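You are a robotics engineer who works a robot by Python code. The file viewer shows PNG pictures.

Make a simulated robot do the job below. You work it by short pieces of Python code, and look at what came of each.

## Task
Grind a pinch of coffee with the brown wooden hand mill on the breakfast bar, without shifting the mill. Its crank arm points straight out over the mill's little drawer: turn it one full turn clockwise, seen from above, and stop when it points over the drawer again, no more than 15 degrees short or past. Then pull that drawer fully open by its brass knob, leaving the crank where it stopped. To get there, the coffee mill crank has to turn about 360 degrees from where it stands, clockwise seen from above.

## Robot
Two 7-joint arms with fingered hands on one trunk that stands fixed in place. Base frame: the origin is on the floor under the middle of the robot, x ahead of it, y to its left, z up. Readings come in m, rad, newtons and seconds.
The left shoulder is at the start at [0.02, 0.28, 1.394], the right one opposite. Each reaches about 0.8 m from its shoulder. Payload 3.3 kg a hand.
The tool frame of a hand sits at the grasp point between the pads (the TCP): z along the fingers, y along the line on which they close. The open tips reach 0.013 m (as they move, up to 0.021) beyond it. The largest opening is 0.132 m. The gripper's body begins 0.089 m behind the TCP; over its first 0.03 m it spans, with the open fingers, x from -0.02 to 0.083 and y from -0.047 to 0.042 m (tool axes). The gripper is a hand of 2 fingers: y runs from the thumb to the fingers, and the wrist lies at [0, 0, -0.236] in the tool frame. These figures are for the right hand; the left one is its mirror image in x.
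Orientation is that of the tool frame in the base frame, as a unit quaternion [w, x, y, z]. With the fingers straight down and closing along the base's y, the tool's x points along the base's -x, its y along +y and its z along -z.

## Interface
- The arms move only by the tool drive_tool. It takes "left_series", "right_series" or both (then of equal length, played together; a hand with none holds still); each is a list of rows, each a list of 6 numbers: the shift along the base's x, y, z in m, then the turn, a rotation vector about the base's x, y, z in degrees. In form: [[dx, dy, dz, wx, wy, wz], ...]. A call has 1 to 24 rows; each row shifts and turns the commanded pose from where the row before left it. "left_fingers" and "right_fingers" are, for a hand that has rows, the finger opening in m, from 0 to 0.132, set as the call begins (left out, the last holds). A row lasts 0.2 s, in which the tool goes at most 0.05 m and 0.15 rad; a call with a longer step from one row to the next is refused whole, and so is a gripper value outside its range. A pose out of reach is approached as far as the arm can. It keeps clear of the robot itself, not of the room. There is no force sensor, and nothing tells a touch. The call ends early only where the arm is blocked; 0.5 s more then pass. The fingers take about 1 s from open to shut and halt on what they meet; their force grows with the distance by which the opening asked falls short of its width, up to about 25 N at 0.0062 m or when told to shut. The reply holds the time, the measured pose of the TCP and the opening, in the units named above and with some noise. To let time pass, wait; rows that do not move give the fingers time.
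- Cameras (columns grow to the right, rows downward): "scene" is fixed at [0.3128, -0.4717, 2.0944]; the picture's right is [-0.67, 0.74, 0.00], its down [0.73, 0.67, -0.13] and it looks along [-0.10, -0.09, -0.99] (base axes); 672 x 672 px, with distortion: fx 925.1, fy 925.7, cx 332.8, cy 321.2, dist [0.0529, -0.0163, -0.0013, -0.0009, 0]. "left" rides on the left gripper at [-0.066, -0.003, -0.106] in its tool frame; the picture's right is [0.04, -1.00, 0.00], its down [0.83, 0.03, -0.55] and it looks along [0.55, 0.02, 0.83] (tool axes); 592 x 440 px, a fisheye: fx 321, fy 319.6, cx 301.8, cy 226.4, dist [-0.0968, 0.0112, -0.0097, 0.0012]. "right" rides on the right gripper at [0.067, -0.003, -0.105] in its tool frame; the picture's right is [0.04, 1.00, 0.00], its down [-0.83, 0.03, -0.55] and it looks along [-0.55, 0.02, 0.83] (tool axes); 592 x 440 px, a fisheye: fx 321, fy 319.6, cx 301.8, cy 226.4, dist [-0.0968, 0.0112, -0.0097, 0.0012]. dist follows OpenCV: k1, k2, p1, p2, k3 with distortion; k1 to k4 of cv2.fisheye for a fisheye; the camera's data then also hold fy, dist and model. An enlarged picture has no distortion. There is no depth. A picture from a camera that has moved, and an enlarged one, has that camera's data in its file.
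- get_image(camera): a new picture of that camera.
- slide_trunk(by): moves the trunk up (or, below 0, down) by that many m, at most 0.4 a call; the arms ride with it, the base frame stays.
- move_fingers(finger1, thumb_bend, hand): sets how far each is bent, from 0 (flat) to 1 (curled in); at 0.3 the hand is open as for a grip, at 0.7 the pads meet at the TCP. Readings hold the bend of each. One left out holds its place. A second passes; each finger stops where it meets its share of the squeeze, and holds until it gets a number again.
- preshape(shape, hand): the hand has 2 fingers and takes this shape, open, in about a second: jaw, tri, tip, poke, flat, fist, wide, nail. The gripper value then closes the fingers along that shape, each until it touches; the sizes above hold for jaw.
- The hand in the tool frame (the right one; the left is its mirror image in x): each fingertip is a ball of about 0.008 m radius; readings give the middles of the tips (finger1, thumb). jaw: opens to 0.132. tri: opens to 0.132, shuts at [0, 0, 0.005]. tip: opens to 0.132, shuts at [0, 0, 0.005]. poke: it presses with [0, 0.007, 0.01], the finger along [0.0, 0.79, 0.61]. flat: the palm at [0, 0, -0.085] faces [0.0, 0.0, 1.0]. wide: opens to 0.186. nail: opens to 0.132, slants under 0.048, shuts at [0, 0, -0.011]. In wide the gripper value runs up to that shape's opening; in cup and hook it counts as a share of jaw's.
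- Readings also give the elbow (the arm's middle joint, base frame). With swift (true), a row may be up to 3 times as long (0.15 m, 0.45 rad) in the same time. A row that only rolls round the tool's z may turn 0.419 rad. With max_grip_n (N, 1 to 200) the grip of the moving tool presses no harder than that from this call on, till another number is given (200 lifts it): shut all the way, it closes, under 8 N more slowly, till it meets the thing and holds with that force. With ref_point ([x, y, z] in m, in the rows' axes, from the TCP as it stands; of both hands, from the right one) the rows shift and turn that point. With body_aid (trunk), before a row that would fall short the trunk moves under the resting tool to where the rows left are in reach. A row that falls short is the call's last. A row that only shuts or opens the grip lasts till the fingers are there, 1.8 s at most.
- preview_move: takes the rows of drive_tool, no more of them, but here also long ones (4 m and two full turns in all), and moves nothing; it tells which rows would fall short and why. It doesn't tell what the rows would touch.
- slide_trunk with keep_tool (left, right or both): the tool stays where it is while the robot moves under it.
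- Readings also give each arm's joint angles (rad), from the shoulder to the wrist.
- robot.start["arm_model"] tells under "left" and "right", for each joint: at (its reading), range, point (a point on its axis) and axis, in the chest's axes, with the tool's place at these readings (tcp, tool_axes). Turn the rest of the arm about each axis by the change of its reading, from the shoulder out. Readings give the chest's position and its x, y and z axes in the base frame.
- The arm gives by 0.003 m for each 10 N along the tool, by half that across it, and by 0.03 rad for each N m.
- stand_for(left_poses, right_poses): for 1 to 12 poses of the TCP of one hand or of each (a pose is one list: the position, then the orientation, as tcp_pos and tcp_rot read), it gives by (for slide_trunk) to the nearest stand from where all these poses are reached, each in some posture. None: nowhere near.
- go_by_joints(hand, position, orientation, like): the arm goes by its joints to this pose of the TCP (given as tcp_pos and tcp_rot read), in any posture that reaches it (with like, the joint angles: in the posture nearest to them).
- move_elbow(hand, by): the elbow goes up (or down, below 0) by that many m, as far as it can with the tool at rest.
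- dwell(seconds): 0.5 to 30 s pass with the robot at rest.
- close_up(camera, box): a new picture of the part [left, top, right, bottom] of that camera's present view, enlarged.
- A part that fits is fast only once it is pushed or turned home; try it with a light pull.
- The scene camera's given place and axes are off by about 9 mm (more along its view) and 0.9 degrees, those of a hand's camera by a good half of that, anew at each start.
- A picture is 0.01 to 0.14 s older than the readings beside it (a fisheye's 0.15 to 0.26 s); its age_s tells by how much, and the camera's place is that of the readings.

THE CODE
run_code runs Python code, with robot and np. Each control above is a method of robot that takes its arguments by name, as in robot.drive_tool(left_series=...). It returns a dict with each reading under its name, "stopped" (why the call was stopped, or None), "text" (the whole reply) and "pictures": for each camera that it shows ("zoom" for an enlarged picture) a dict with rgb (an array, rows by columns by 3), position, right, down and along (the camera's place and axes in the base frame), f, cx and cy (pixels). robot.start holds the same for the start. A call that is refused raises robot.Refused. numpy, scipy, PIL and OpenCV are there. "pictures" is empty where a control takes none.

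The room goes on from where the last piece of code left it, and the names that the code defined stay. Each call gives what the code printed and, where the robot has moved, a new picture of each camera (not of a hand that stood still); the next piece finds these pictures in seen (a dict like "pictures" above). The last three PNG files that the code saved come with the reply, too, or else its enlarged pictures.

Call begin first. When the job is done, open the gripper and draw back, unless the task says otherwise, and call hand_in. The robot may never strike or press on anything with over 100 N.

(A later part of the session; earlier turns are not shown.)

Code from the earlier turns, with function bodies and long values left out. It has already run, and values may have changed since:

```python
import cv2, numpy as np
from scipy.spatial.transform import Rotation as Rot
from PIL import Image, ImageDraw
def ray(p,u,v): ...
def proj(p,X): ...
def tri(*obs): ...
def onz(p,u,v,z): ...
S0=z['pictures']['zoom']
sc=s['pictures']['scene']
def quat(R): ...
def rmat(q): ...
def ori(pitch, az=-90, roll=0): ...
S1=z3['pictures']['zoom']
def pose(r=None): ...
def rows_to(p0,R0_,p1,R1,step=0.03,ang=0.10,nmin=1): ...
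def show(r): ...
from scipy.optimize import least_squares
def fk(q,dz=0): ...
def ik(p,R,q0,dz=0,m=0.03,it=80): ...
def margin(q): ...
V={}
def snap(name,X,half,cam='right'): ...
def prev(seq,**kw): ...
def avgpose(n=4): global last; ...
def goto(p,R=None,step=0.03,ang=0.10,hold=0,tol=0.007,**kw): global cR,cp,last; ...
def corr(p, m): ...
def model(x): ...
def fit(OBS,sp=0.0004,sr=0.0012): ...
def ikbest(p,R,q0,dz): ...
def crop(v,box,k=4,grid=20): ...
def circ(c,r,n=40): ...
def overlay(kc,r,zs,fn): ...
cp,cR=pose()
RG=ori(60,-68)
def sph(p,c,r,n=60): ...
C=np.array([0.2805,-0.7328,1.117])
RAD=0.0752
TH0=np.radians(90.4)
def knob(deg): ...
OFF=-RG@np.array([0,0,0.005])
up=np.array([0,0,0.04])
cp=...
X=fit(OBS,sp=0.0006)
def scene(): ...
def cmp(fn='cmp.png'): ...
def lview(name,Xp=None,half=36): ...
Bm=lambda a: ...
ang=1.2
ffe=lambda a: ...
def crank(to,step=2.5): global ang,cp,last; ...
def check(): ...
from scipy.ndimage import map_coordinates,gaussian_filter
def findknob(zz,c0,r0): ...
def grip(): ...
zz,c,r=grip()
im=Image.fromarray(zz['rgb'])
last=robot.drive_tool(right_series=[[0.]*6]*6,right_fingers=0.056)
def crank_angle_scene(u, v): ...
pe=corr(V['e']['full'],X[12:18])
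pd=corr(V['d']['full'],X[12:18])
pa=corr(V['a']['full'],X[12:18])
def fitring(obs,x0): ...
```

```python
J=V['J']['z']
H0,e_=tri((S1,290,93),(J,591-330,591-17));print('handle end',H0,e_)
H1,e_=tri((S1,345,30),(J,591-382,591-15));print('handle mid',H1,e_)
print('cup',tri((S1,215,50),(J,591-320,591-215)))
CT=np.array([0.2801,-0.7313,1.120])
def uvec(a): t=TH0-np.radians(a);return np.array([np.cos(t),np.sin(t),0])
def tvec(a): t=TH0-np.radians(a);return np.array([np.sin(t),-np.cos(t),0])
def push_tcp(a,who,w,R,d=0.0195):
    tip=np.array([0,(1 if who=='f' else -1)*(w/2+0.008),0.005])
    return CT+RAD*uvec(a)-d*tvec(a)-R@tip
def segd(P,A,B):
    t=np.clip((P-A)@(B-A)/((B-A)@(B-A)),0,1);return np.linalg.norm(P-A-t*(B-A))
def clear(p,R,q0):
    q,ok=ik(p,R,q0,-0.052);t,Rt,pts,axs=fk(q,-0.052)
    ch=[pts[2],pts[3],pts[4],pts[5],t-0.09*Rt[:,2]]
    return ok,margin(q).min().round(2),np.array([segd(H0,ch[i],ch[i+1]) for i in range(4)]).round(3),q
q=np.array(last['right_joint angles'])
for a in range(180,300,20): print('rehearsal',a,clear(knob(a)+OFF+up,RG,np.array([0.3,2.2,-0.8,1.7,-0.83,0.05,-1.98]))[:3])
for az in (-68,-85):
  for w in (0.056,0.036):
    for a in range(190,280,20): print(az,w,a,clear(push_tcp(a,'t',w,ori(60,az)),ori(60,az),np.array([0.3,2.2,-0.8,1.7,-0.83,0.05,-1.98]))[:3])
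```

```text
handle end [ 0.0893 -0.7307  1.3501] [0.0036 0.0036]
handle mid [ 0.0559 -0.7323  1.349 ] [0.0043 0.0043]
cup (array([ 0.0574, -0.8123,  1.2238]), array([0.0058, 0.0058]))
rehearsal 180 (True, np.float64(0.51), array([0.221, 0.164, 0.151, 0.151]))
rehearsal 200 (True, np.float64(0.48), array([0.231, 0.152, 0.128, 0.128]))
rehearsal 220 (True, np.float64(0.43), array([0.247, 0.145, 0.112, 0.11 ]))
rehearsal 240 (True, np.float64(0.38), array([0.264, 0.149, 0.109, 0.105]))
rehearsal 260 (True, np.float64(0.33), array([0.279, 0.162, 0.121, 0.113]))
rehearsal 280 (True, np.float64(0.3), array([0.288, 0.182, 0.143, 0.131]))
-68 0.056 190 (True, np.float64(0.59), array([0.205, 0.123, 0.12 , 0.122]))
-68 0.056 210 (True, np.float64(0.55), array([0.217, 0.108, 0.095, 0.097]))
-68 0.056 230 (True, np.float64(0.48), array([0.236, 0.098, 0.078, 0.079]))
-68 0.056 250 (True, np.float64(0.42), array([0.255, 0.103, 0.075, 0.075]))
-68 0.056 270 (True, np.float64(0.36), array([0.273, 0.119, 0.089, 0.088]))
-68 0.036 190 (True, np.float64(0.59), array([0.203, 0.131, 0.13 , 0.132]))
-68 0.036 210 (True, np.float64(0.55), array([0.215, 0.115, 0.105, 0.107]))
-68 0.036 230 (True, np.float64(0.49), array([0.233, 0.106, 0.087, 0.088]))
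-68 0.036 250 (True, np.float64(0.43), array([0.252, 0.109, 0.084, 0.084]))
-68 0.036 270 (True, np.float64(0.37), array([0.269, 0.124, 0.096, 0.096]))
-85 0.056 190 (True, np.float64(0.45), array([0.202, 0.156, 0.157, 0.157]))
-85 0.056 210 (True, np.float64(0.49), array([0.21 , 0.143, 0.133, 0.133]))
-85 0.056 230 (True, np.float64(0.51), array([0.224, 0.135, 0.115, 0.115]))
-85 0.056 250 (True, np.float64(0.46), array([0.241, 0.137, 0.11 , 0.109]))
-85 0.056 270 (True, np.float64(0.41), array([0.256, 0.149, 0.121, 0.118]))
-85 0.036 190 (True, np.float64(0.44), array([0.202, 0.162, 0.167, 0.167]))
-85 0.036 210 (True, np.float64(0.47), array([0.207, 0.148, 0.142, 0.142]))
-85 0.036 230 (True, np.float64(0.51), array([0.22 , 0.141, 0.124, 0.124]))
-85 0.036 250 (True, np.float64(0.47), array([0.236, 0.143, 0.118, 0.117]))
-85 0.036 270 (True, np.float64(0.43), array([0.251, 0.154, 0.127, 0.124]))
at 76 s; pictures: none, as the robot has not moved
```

```python
W_=0.046
def azt(a): return float(np.interp(a,[100,200],[-68,-84]))
def ptarget(a,who,R,d=0.0195): return push_tcp(a,who,W_,R,d)-ffe(a-10)
def play(poses,hold=0,tol=0.007,**kw):
    global cp,cR,last
    rows=[];p,R=cp,cR
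    for tp,tR in poses:
        rows.append(list(map(float,np.r_[tp-p,np.degrees(Rot.from_matrix(tR@R.T).as_rotvec())])));p,R=tp,tR
    last=robot.drive_tool(right_series=rows+[[0.]*6]*hold,**kw);cp,cR=p.copy(),R.copy()
    pm,Rm=pose();er=np.degrees(Rot.from_matrix(Rm@cR.T).as_rotvec())
    print('err mm',((pm-cp)*1000).round(1),er.round(2),'tips',last['right_fingertips'],'q',last['right_joint angles'],last['stopped'])
    if last['stopped'] or np.linalg.norm(pm-cp)>tol or np.linalg.norm(er)>2.5:
        print(last['text']);cp,cR=pm,Rm;raise RuntimeError('short')
def push(to,who,azf,step=2.5):
    global ang
    n=int(np.ceil((to-ang)/step));P=[]
    for a in np.linspace(ang,to,n+1)[1:]:
        R=ori(60,azf(a));P.append((ptarget(a,who,R),R))
    print('to',to,end=' ');play(P);ang=to
ang=29
tp=ptarget(ang,'t',RG)
goto(tp+[0,0,0.03],step=0.015,right_fingers=W_,hold=2)
goto(tp,step=0.008,hold=1)
pm,Rm=pose();a=snap('tips',pm+Rm@[0,0,0.004],140)['rgb'];Image.fromarray(a).save('pre.png')
push(55,'t',azt,2.0);check()
```

```text
t 77.5 stopped None pos [0.2699, -0.6658, 1.1537] rot [0.145, 0.802, -0.539, 0.215] w 0.0449 
 q [0.12, 2.204, -0.452, 2.012, -1.018, -0.087, -1.576] elbow [0.0288, -0.5236, 1.5043] chest [0.005, -0.0034, 1.3411]
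 err [ 0.     -0.0004 -0.0008] [-0.0593  0.026   0.1799]
t 78.6 stopped None pos [0.2682, -0.6651, 1.1237] rot [0.145, 0.802, -0.539, 0.215] w 0.0449 
 q [0.082, 2.143, -0.478, 2.019, -0.988, -0.173, -1.566] elbow [0.0309, -0.5302, 1.4919] chest [0.0049, -0.0036, 1.3411]
 err [-0.0017  0.0003 -0.0008] [-0.0593  0.026   0.1799]
tips pos [ 0.2719 -0.6689  1.2495] f 547.7 303.1 327.6
to 55 err mm [-0.3 -0.1 -0.4] [-0.06  0.03  0.18] tips [[0.0, 0.0309, 0.007], [-0.0005, -0.0313, 0.0051]] q [-0.082, 2.11, -0.326, 1.859, -0.99, -0.127, -1.618] None
Lnow pos [0.3774 0.0093 1.3293] f 2043.6 407.2 191.3
tips pos [ 0.3026 -0.6843  1.2479] f 544.6 308.4 335.4
at 82 s; pictures: scene, right, pre.png, chk.png
```

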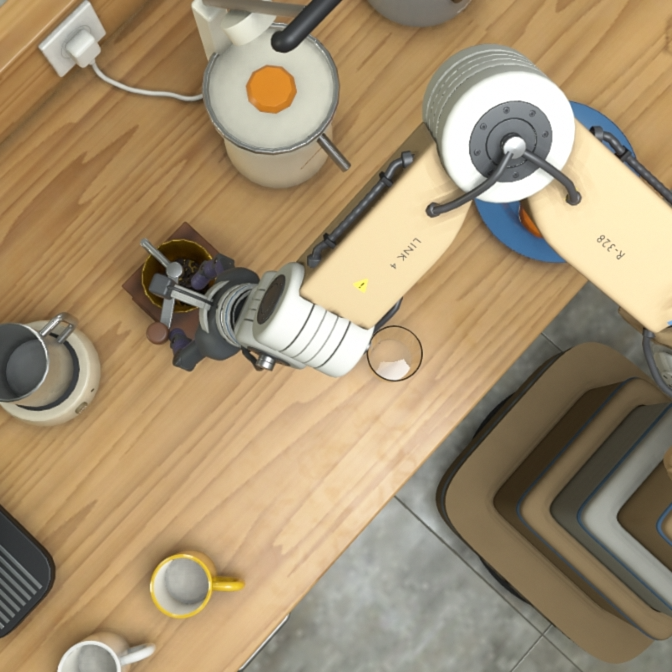

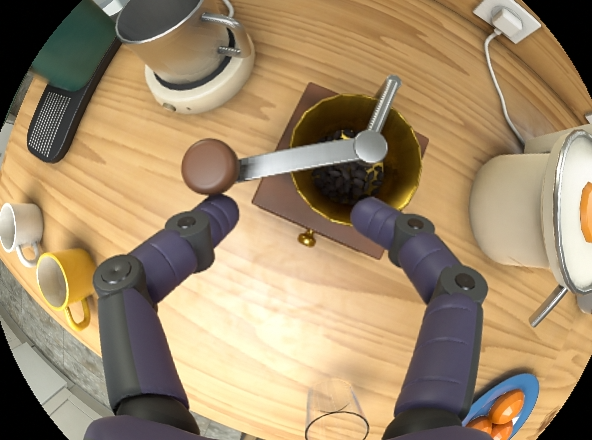

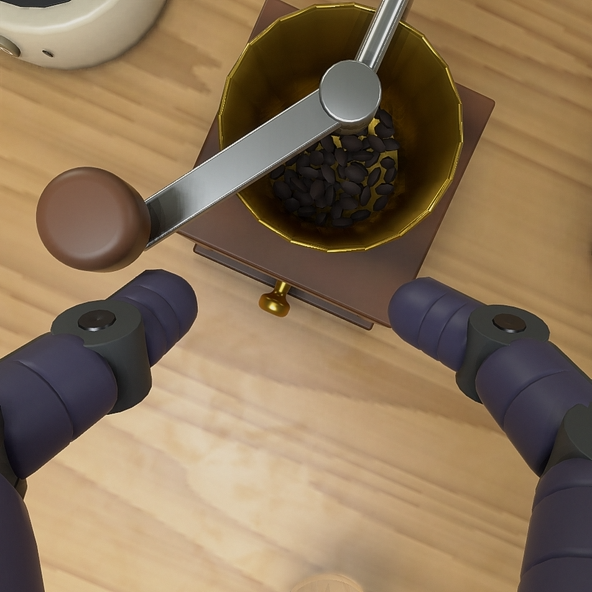

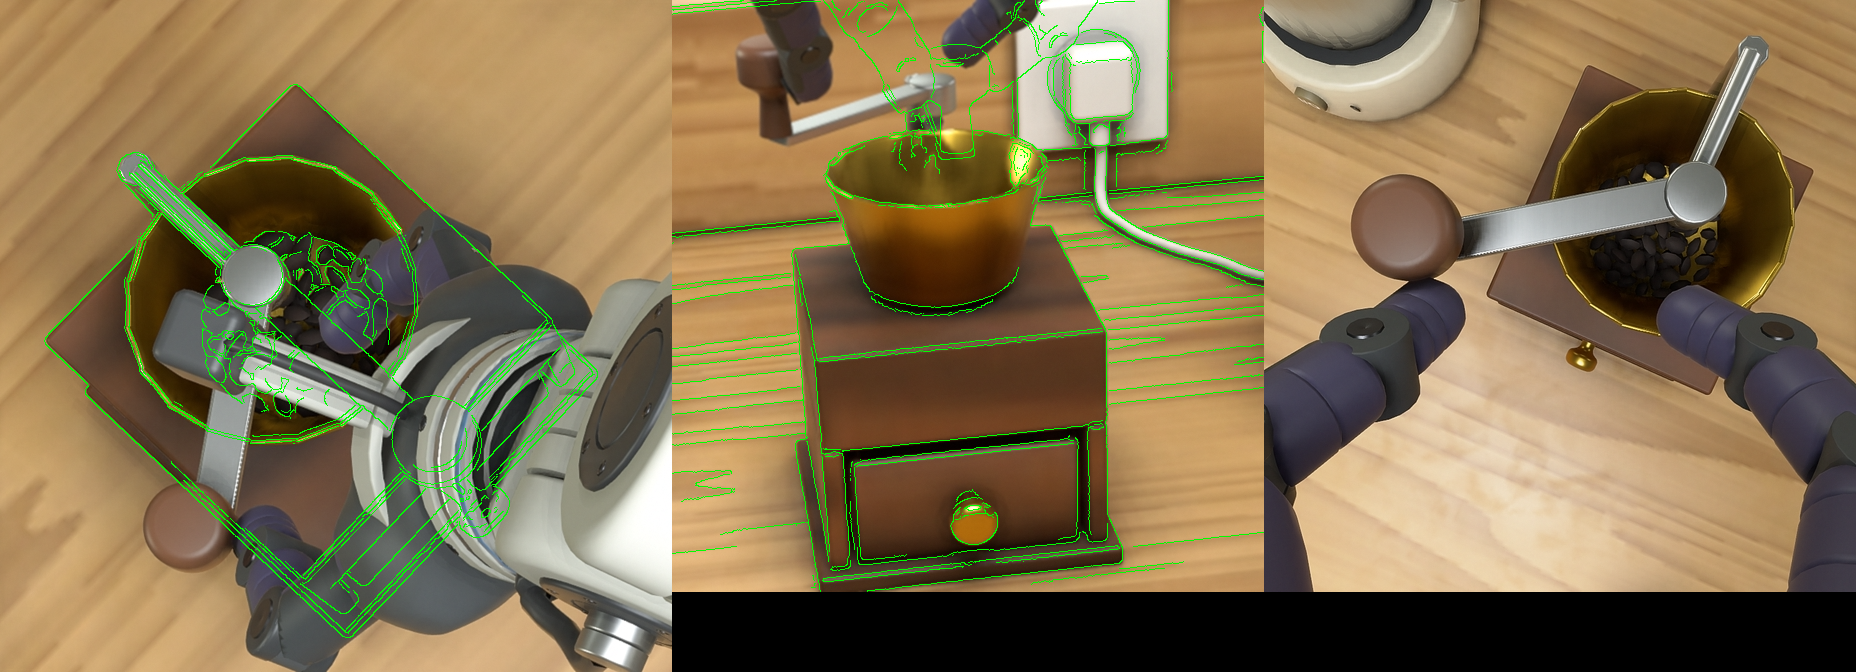

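```python
print(crank_angle_scene(186,525))
push(90,'t',azt);push(125,'t',azt);check()
```

```text
55.986092799695825
to 90 err mm [-1.3  0.7 -1.4] [-0.06  0.03  0.18] tips [[0.0, 0.0309, 0.007], [-0.0001, -0.0325, 0.005]] q [-0.25, 2.096, -0.23, 1.611, -0.929, -0.033, -1.751] None
to 125 err mm [-1.1  1.2 -1.5] [0.2  0.1  0.17] tips [[0.0, 0.0309, 0.007], [-0.0001, -0.0325, 0.005]] q [-0.38, 2.084, -0.195, 1.381, -0.888, 0.073, -1.815] None
Lnow pos [0.3773 0.0093 1.3293] f 2043.6 407.2 191.3
tips pos [ 0.3248 -0.7698  1.2491] f 549.6 308.3 322.8
at 88 s; pictures: scene, right, chk.png
```

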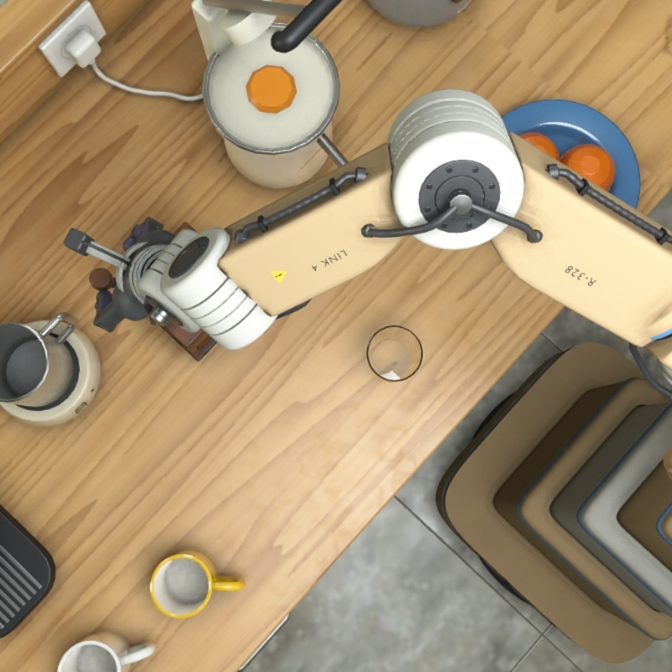

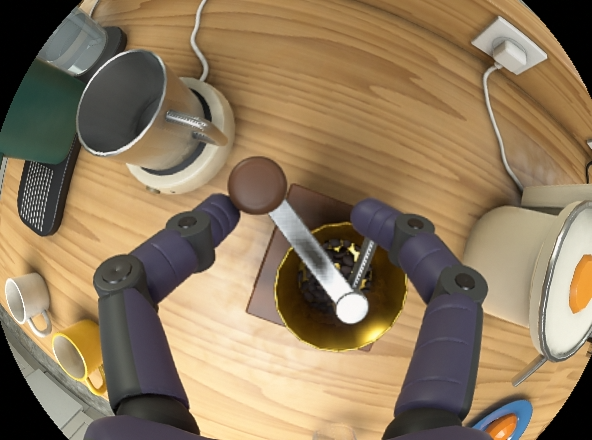

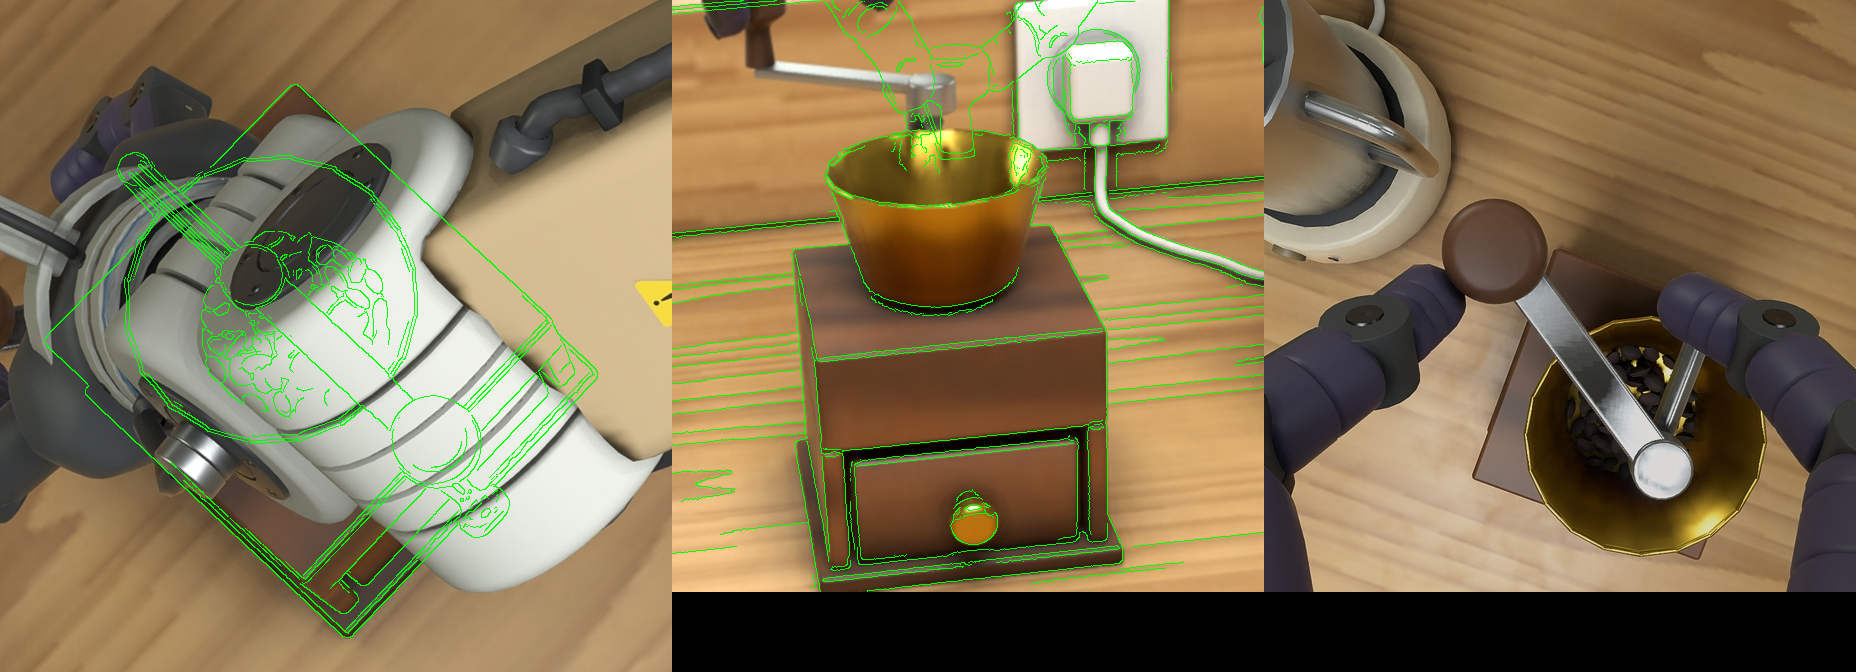

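```python
push(165,'t',azt);push(205,'t',azt);check()
```

```text
to 165 err mm [-0.7 -0.9 -2.1] [0.09 0.03 0.08] tips [[0.0, 0.0309, 0.007], [-0.0001, -0.0317, 0.0049]] q [-0.367, 2.049, -0.262, 1.253, -0.89, 0.119, -1.833] None
to 205 err mm [-2.  -0.6 -1. ] [0.04 0.02 0.04] tips [[0.0, 0.0309, 0.007], [-0.0001, -0.0317, 0.0049]] q [-0.087, 2.028, -0.499, 1.358, -0.935, 0.058, -1.796] None
Lnow pos [0.3772 0.0093 1.3293] f 2043.6 407.2 191.3
tips pos [ 0.2374 -0.8145  1.2484] f 545.9 297.9 332.6
at 95 s; pictures: scene, right, chk.png
```

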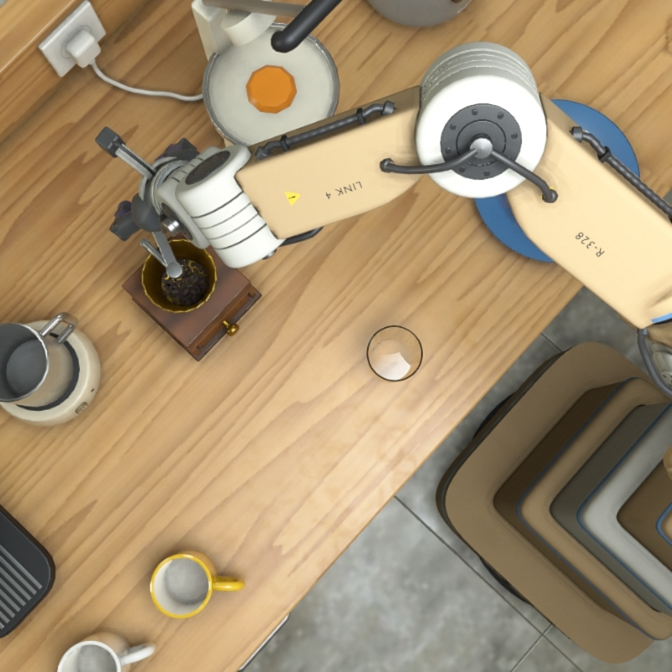

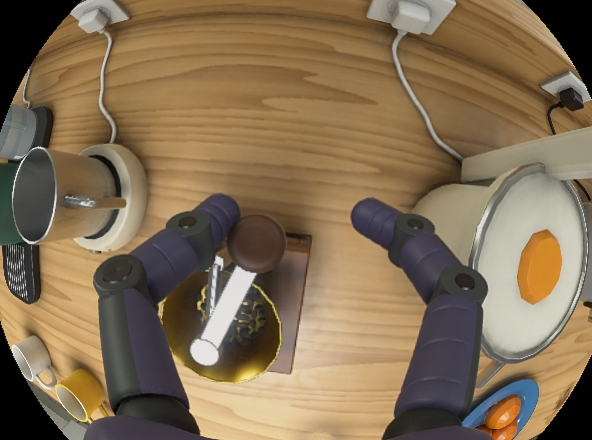

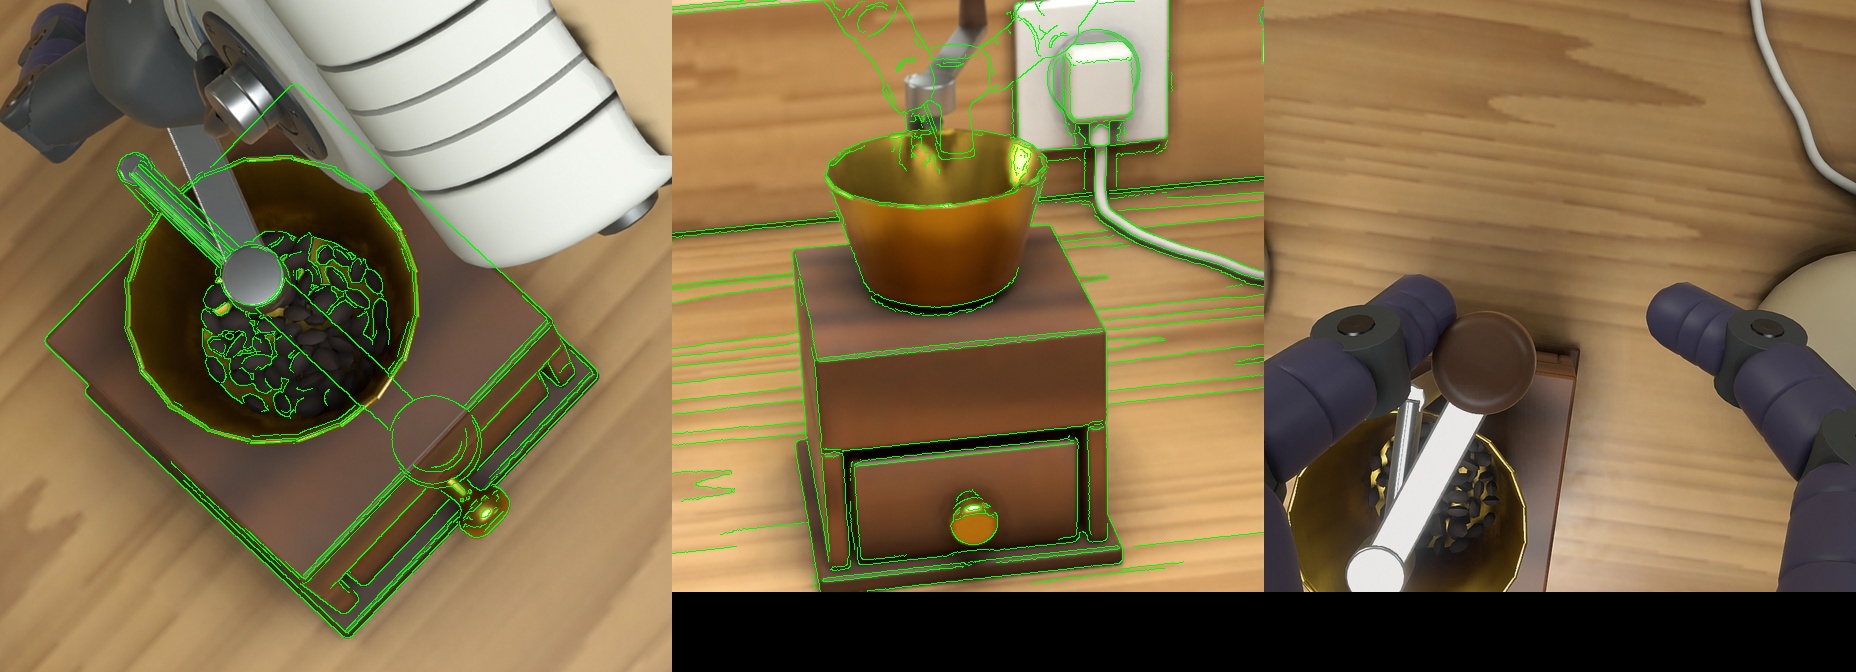

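```python
push(232,'t',azt);push(257,'t',azt);check()
```

```text
to 232 err mm [-0.8  0.2 -0.7] [0.04 0.02 0.04] tips [[0.0, 0.0309, 0.007], [-0.0001, -0.0317, 0.0049]] q [0.161, 2.072, -0.733, 1.536, -0.92, -0.003, -1.766] None
to 257 err mm [-0.6  0.2  1.1] [ 0.12 -0.05  0.06] tips [[0.0, 0.0309, 0.007], [-0.0001, -0.0317, 0.0049]] q [0.279, 2.145, -0.855, 1.724, -0.899, -0.054, -1.688] None
Lnow pos [0.3773 0.0094 1.3293] f 2043.6 407.2 191.3
tips pos [ 0.1833 -0.7742  1.25  ] f 546.9 303.1 330.3
at 100 s; pictures: scene, right, chk.png
```

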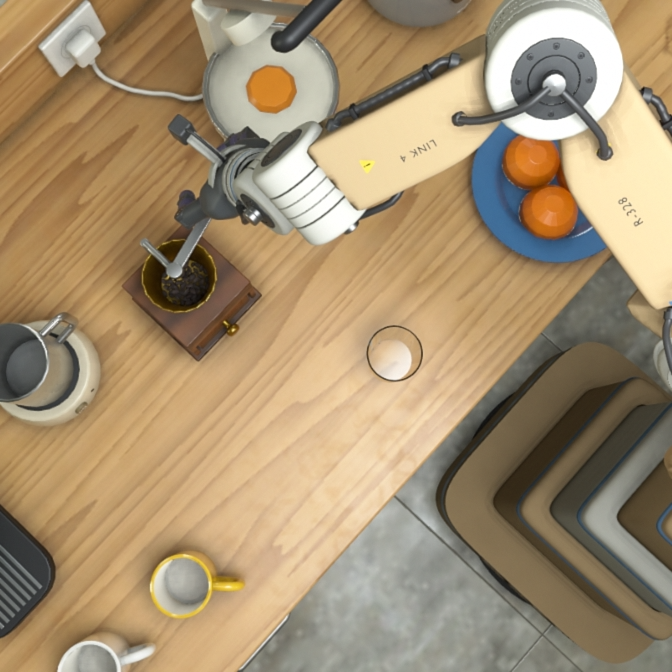

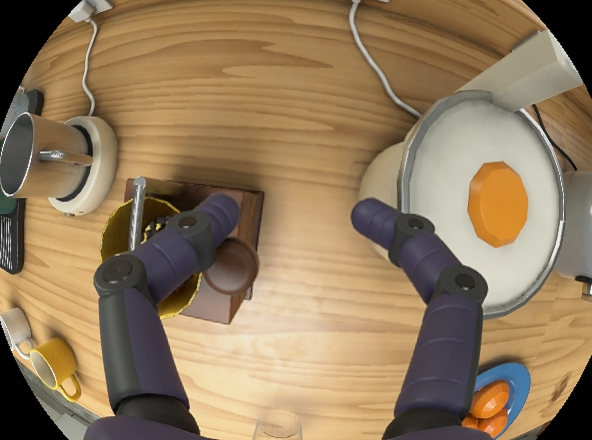

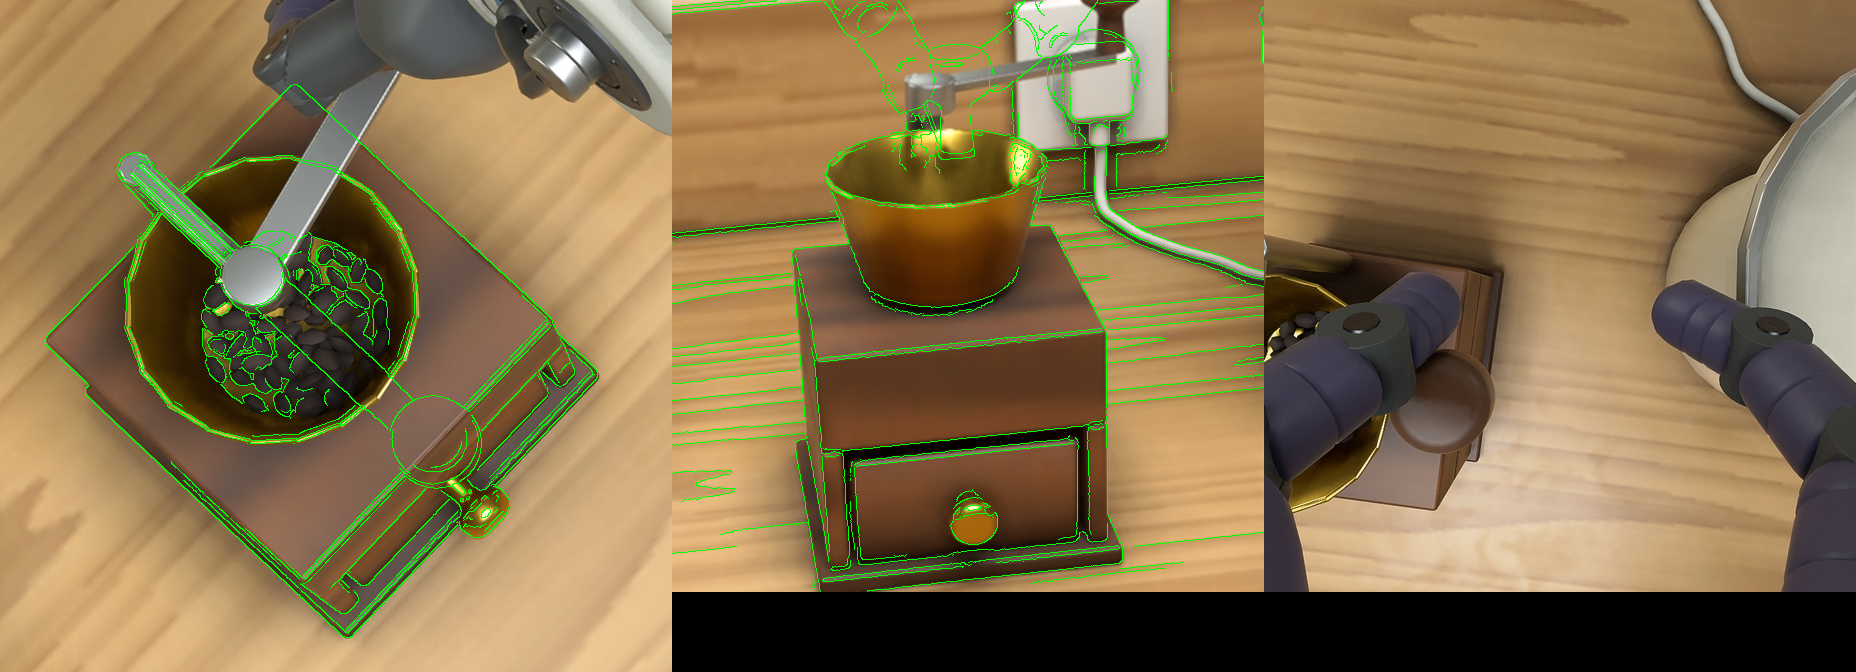

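```python
azf=lambda a: float(np.interp(a,[255,330],[-84,-70]))
R84=ori(60,-84)
goto(cp-0.011*tvec(257),step=0.006)
ang=249
goto(ptarget(ang,'f',R84),R84,step=0.012,hold=1)
push(280,'f',azf);push(310,'f',azf);check()
```

```text
t 100.9 stopped None pos [0.1832, -0.7798, 1.1245] rot [0.173, 0.719, -0.646, 0.192] w 0.0445 
 q [0.258, 2.126, -0.845, 1.663, -0.892, -0.031, -1.723] elbow [0.0056, -0.539, 1.4771] chest [0.0041, -0.0027, 1.3425]
 err [-0.0012  0.001   0.0004] [0.0563 0.0468 0.1116]
t 102.5 stopped None pos [0.2478, -0.7717, 1.1246] rot [0.173, 0.719, -0.646, 0.191] w 0.0445 
 q [-0.065, 2.04, -0.435, 1.515, -1.023, -0.026, -1.682] elbow [0.0555, -0.5422, 1.4605] chest [0.0054, -0.0024, 1.3423]
 err [-0.0013  0.0011  0.0004] [0.1304 0.1291 0.0918]
to 280 err mm [-0.4 -0.1 -0.1] [-0.06  0.1   0.06] tips [[0.0002, 0.0306, 0.0046], [-0.0001, -0.0317, 0.0049]] q [0.14, 2.101, -0.602, 1.792, -1.004, -0.11, -1.613] None
to 310 err mm [-0.4 -0.3 -0.9] [-0.05 -0.05  0.24] tips [[0.0002, 0.0306, 0.0046], [-0.0001, -0.0317, 0.0049]] q [0.19, 2.135, -0.604, 1.984, -1.004, -0.166, -1.566] None
Lnow pos [0.3774 0.0094 1.3293] f 2043.6 407.2 191.3
tips pos [ 0.2419 -0.6922  1.2472] f 543.4 308.3 337.9
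at 108 s; pictures: scene, right, chk.png
```

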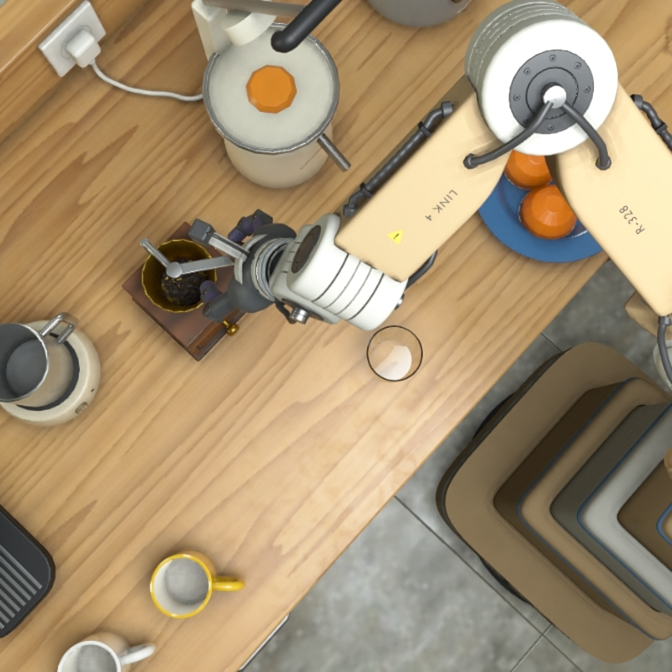

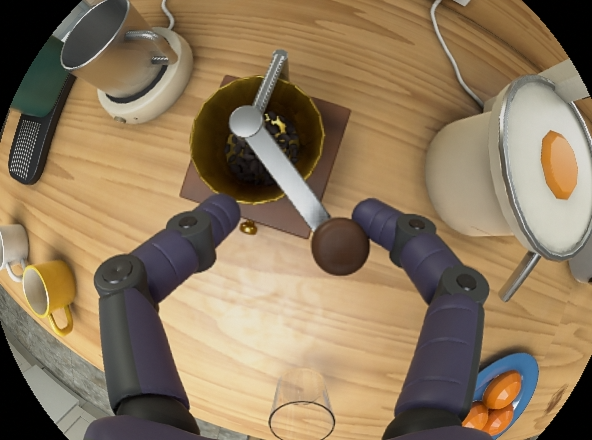

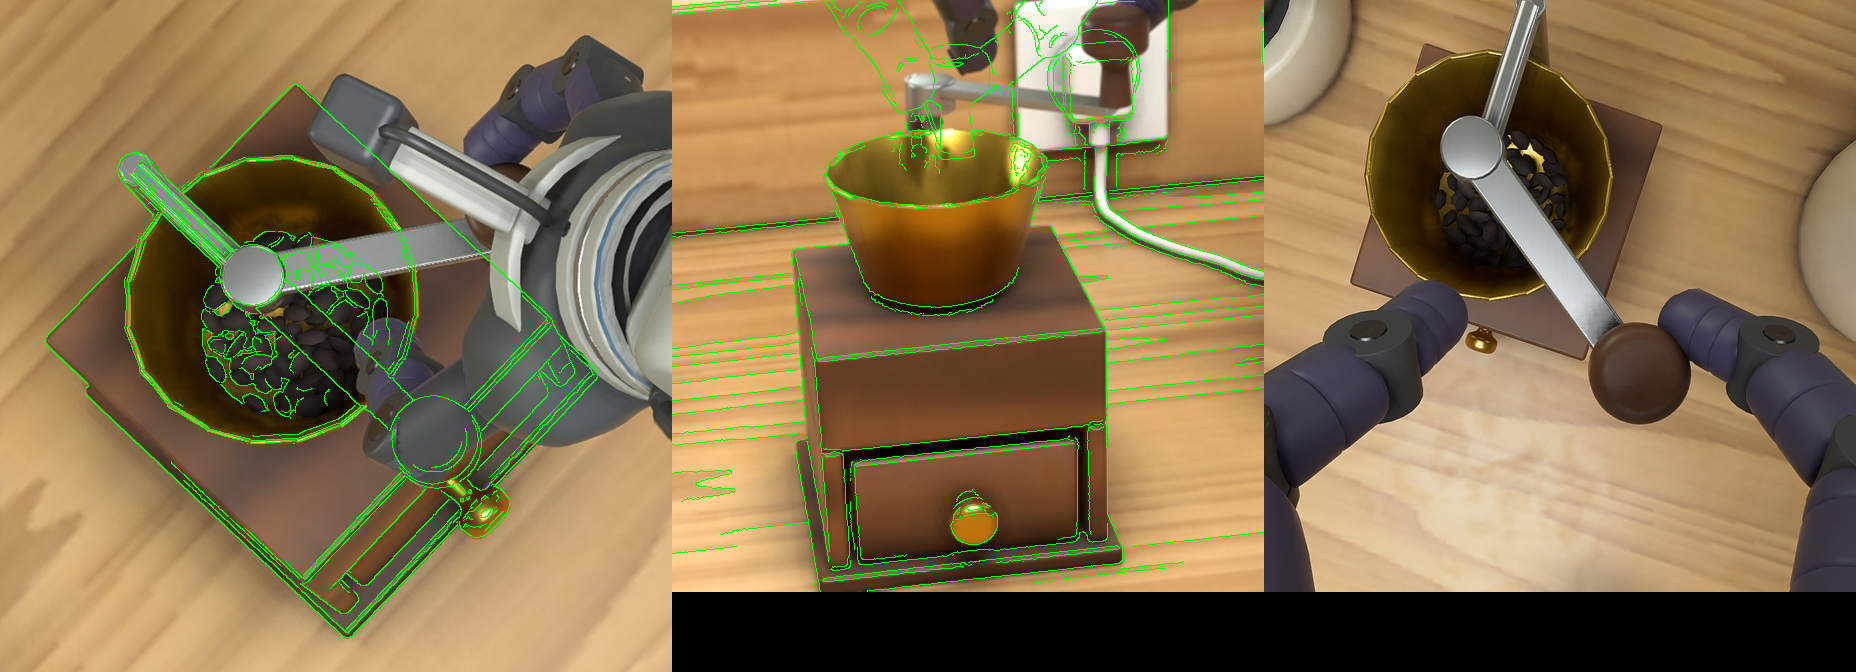

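```python
push(340,'f',azf);push(361,'f',azf,2.0);check()
```

```text
to 340 err mm [-0.8  0.7  0.4] [-0.17  0.11  0.04] tips [[0.0002, 0.0306, 0.0046], [-0.0001, -0.0317, 0.0049]] q [0.094, 2.105, -0.424, 2.056, -1.091, -0.195, -1.491] None
to 361 err mm [ 0.1  0.8 -0.4] [-0.14  0.09 -0.05] tips [[-0.0001, 0.0308, 0.0055], [-0.0001, -0.0317, 0.0049]] q [-0.089, 2.103, -0.227, 2.014, -1.124, -0.18, -1.426] None
Lnow pos [0.3773 0.0094 1.3293] f 2043.6 407.2 191.3
tips pos [ 0.2932 -0.6461  1.2489] f 544.6 308.4 335.4
at 114 s; pictures: scene, right, chk.png
```

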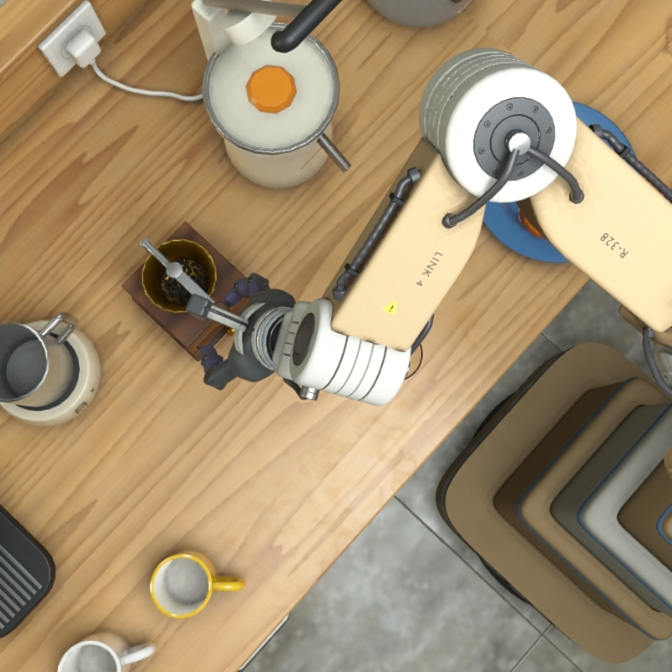

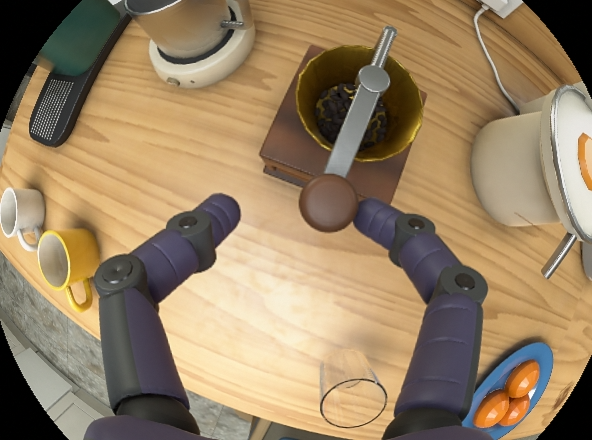

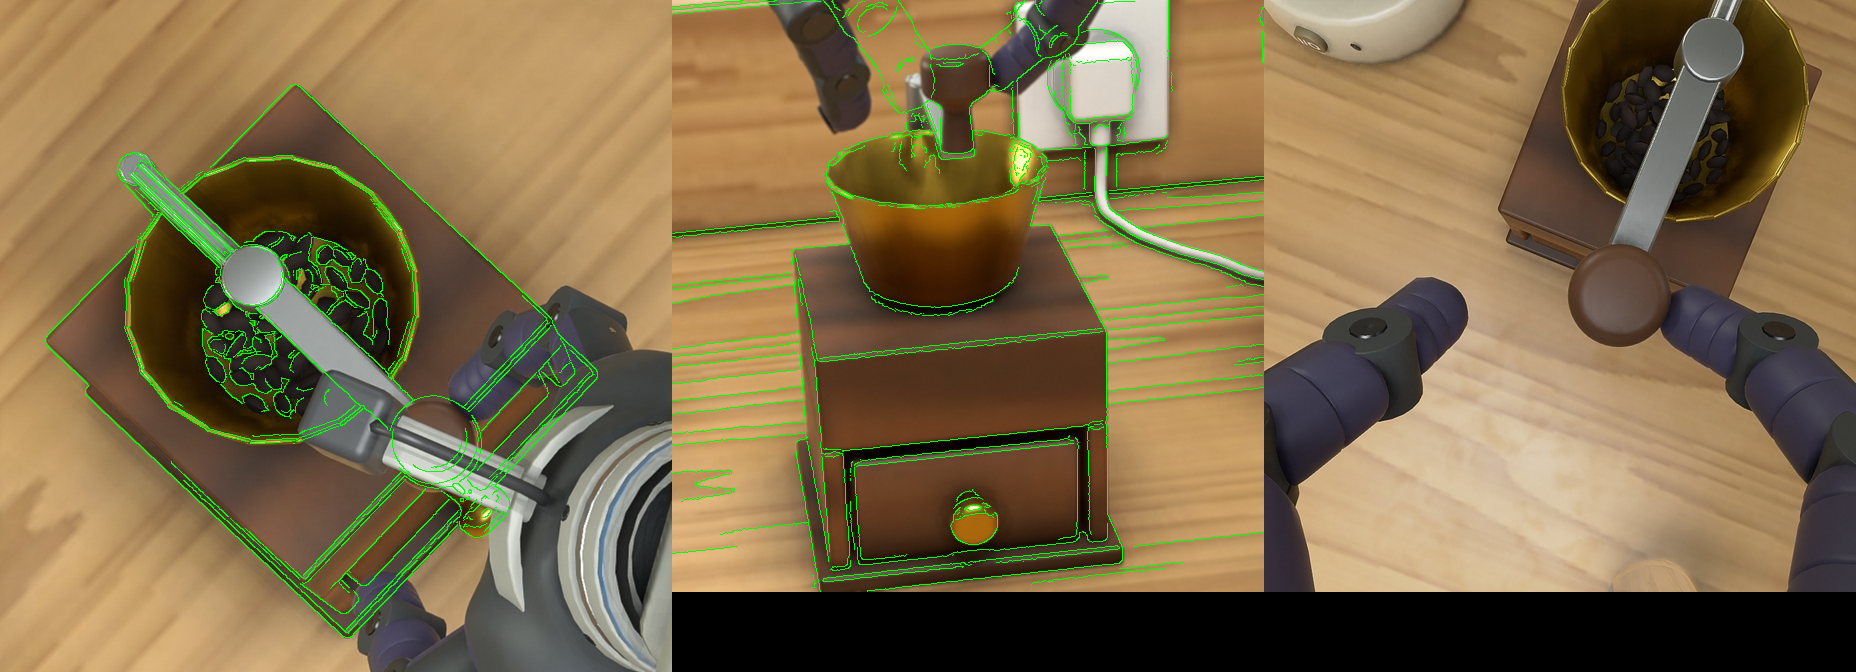

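```python
goto(cp-0.008*tvec(361),step=0.005)
goto(cp+[0,0.01,0.045],step=0.012)
goto(np.array([0.30,-0.58,1.17]),ori(58,-75),step=0.02)
z_=cmp()
q0=np.array(last['right_joint angles'])
for dz in (0.05,-0.05,-0.12):
  for pitch in (35,28,20):
    for az in (-90,-85):
        out=[]
        for nm,qq in (('B',np.array([-0.4,2.0,-0.3,2.0,-1.0,-0.8,-1.0])),('A',np.array([1.43,-0.2,2.37,1.79,-0.37,-0.08,0.29]))):
            ms=[ikbest(np.array([0.28,y,0.942]),ori(pitch,az),qq,dz) for y in (-0.665,-0.58)]
            out.append((nm,[round(float(m[1]),2) for m in ms],ms[1][0].round(2),fk(ms[1][0],dz)[2][3].round(2)))
        print(dz,pitch,az,*out[0],'|',*out[1])
```

```text
t 114.6 stopped None pos [0.2822, -0.6409, 1.1255] rot [0.15, 0.791, -0.554, 0.212] w 0.0455 
 q [-0.037, 2.1, -0.274, 2.044, -1.126, -0.19, -1.426] elbow [0.0554, -0.5332, 1.483] chest [0.0049, -0.0037, 1.3427]
 err [-0.0004  0.0026  0.0013] [-0.1444  0.0941 -0.0501]
t 115.9 stopped None pos [0.2801, -0.6334, 1.1672] rot [0.15, 0.791, -0.554, 0.212] w 0.0455 
 q [0.04, 2.19, -0.234, 2.075, -1.185, -0.07, -1.408] elbow [0.0439, -0.5256, 1.508] chest [0.005, -0.0028, 1.3434]
 err [-0.0025  0.0001 -0.002 ] [-0.1444  0.0941 -0.0501]
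t 116.9 stopped None pos [0.2982, -0.5787, 1.1702] rot [0.17, 0.763, -0.584, 0.22] w 0.0455 
 q [-0.234, 2.327, 0.038, 2.194, -1.227, -0.042, -1.014] elbow [0.0951, -0.4918, 1.5302] chest [0.0046, -0.0026, 1.343]
 err [-0.0018  0.0013  0.0002] [-0.3033  0.0643  0.0987]
0.05 35 -90 B [-1.0, -1.0] [-1.15  2.57  0.26  1.73 -1.17 -0.52  0.08] [ 0.26 -0.43  1.52] | A [0.33, 0.14] [ 1.08 -0.26  2.42  1.41 -0.32  0.1   0.5 ] [ 0.26 -0.22  1.29]
0.05 35 -85 B [-1.0, -1.0] [-1.15  2.57  0.25  1.79 -1.22 -0.64  0.11] [ 0.26 -0.43  1.52] | A [0.31, 0.13] [ 1.06 -0.27  2.44  1.46 -0.37 -0.01  0.48] [ 0.26 -0.22  1.29]
0.05 28 -90 B [-1.0, -1.0] [-1.15  2.57  0.29  1.7  -1.31 -0.5   0.24] [ 0.26 -0.43  1.52] | A [0.31, 0.13] [ 0.99 -0.26  2.43  1.28 -0.47  0.24  0.5 ] [ 0.25 -0.22  1.27]
0.05 28 -85 B [-1.0, -1.0] [-1.15  2.57  0.28  1.78 -1.38 -0.62  0.34] [ 0.26 -0.43  1.52] | A [0.3, 0.12] [ 0.98 -0.28  2.45  1.34 -0.53  0.13  0.49] [ 0.24 -0.22  1.27]
0.05 20 -90 B [-1.0, -1.0] [-1.15  2.57  0.3   1.65 -1.42 -0.44  0.41] [ 0.26 -0.43  1.52] | A [0.34, 0.15] [ 0.86 -0.25  2.4   1.07 -0.64  0.43  0.46] [ 0.22 -0.23  1.24]
0.05 20 -85 B [-1.0, -1.0] [-1.15  2.57  0.28  1.73 -1.47 -0.55  0.53] [ 0.26 -0.43  1.52] | A [0.32, 0.14] [ 0.85 -0.26  2.42  1.14 -0.69  0.31  0.46] [ 0.22 -0.22  1.24]
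-0.05 35 -90 B [-1.0, -1.0] [-1.15  2.57  0.29  1.85 -1.28 -0.44 -0.  ] [ 0.26 -0.43  1.42] | A [0.27, 0.08] [ 1.4  -0.32  2.48  1.82 -0.3  -0.07  0.4 ] [ 0.29 -0.2   1.27]
-0.05 35 -85 B [-1.0, -1.0] [-1.15  2.57  0.27  1.92 -1.31 -0.55  0.02] [ 0.26 -0.43  1.42] | A [0.27, 0.07] [ 1.38 -0.33  2.49  1.87 -0.34 -0.19  0.39] [ 0.29 -0.2   1.27]
-0.05 28 -90 B [-1.0, -1.0] [-1.15  2.57  0.32  1.83 -1.42 -0.43  0.15] [ 0.26 -0.43  1.42] | A [0.23, 0.05] [ 1.32 -0.35  2.52  1.74 -0.46  0.04  0.46] [ 0.29 -0.2   1.25]
-0.05 28 -85 B [-1.0, -1.0] [-1.15  2.57  0.3   1.9  -1.46 -0.54  0.22] [ 0.26 -0.43  1.42] | A [0.23, 0.04] [ 1.29 -0.36  2.51  1.8  -0.49 -0.08  0.48] [ 0.28 -0.19  1.25]
-0.05 20 -90 B [-1.0, -1.0] [-1.15  2.57  0.32  1.77 -1.47 -0.38  0.29] [ 0.26 -0.43  1.42] | A [0.22, 0.04] [ 1.21 -0.36  2.52  1.62 -0.61  0.18  0.49] [ 0.27 -0.19  1.22]
-0.05 20 -85 B [-1.0, -1.0] [-1.15  2.57  0.29  1.84 -1.47 -0.47  0.38] [ 0.26 -0.43  1.42] | A [0.21, 0.03] [ 1.19 -0.37  2.54  1.68 -0.67  0.06  0.51] [ 0.27 -0.19  1.22]
-0.12 35 -90 B [-1.0, -1.0] [-1.15  2.57  0.32  1.98 -1.4  -0.39 -0.05] [ 0.26 -0.43  1.35] | A [0.26, 0.06] [ 1.63 -0.34  2.49  2.03 -0.27 -0.13  0.28] [ 0.3  -0.2   1.27]
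-0.12 35 -85 B [-1.0, -1.0] [-1.15  2.57  0.3   2.05 -1.41 -0.49 -0.02] [ 0.26 -0.43  1.35] | A [0.27, 0.05] [ 1.62 -0.35  2.5   2.09 -0.3  -0.26  0.27] [ 0.3  -0.2   1.26]
-0.12 28 -90 B [-1.0, -1.0] [-1.15  2.57  0.33  1.94 -1.47 -0.37  0.09] [ 0.26 -0.43  1.35] | A [0.22, 0.02] [ 1.55 -0.38  2.54  1.98 -0.43 -0.05  0.38] [ 0.3  -0.19  1.24]
-0.12 28 -85 B [-1.0, -1.0] [-1.15  2.57  0.31  2.01 -1.47 -0.46  0.15] [ 0.26 -0.43  1.35] | A [0.22, 0.01] [ 1.52 -0.39  2.54  2.04 -0.47 -0.17  0.4 ] [ 0.29 -0.18  1.24]
-0.12 20 -90 B [-1.0, -1.0] [-1.15  2.57  0.32  1.87 -1.47 -0.32  0.22] [ 0.26 -0.43  1.35] | A [0.19, -1.0] [ 1.44 -0.4   2.57  1.89 -0.59  0.07  0.45] [ 0.29 -0.18  1.21]
-0.12 20 -85 B [-1.0, -1.0] [-1.15  2.57  0.3   1.94 -1.47 -0.41  0.3 ] [ 0.26 -0.43  1.35] | A [0.18, -1.0] [ 1.41 -0.4   2.57  1.95 -0.64 -0.05  0.49] [ 0.29 -0.18  1.21]
at 117 s; pictures: scene, right, cmp.png
```

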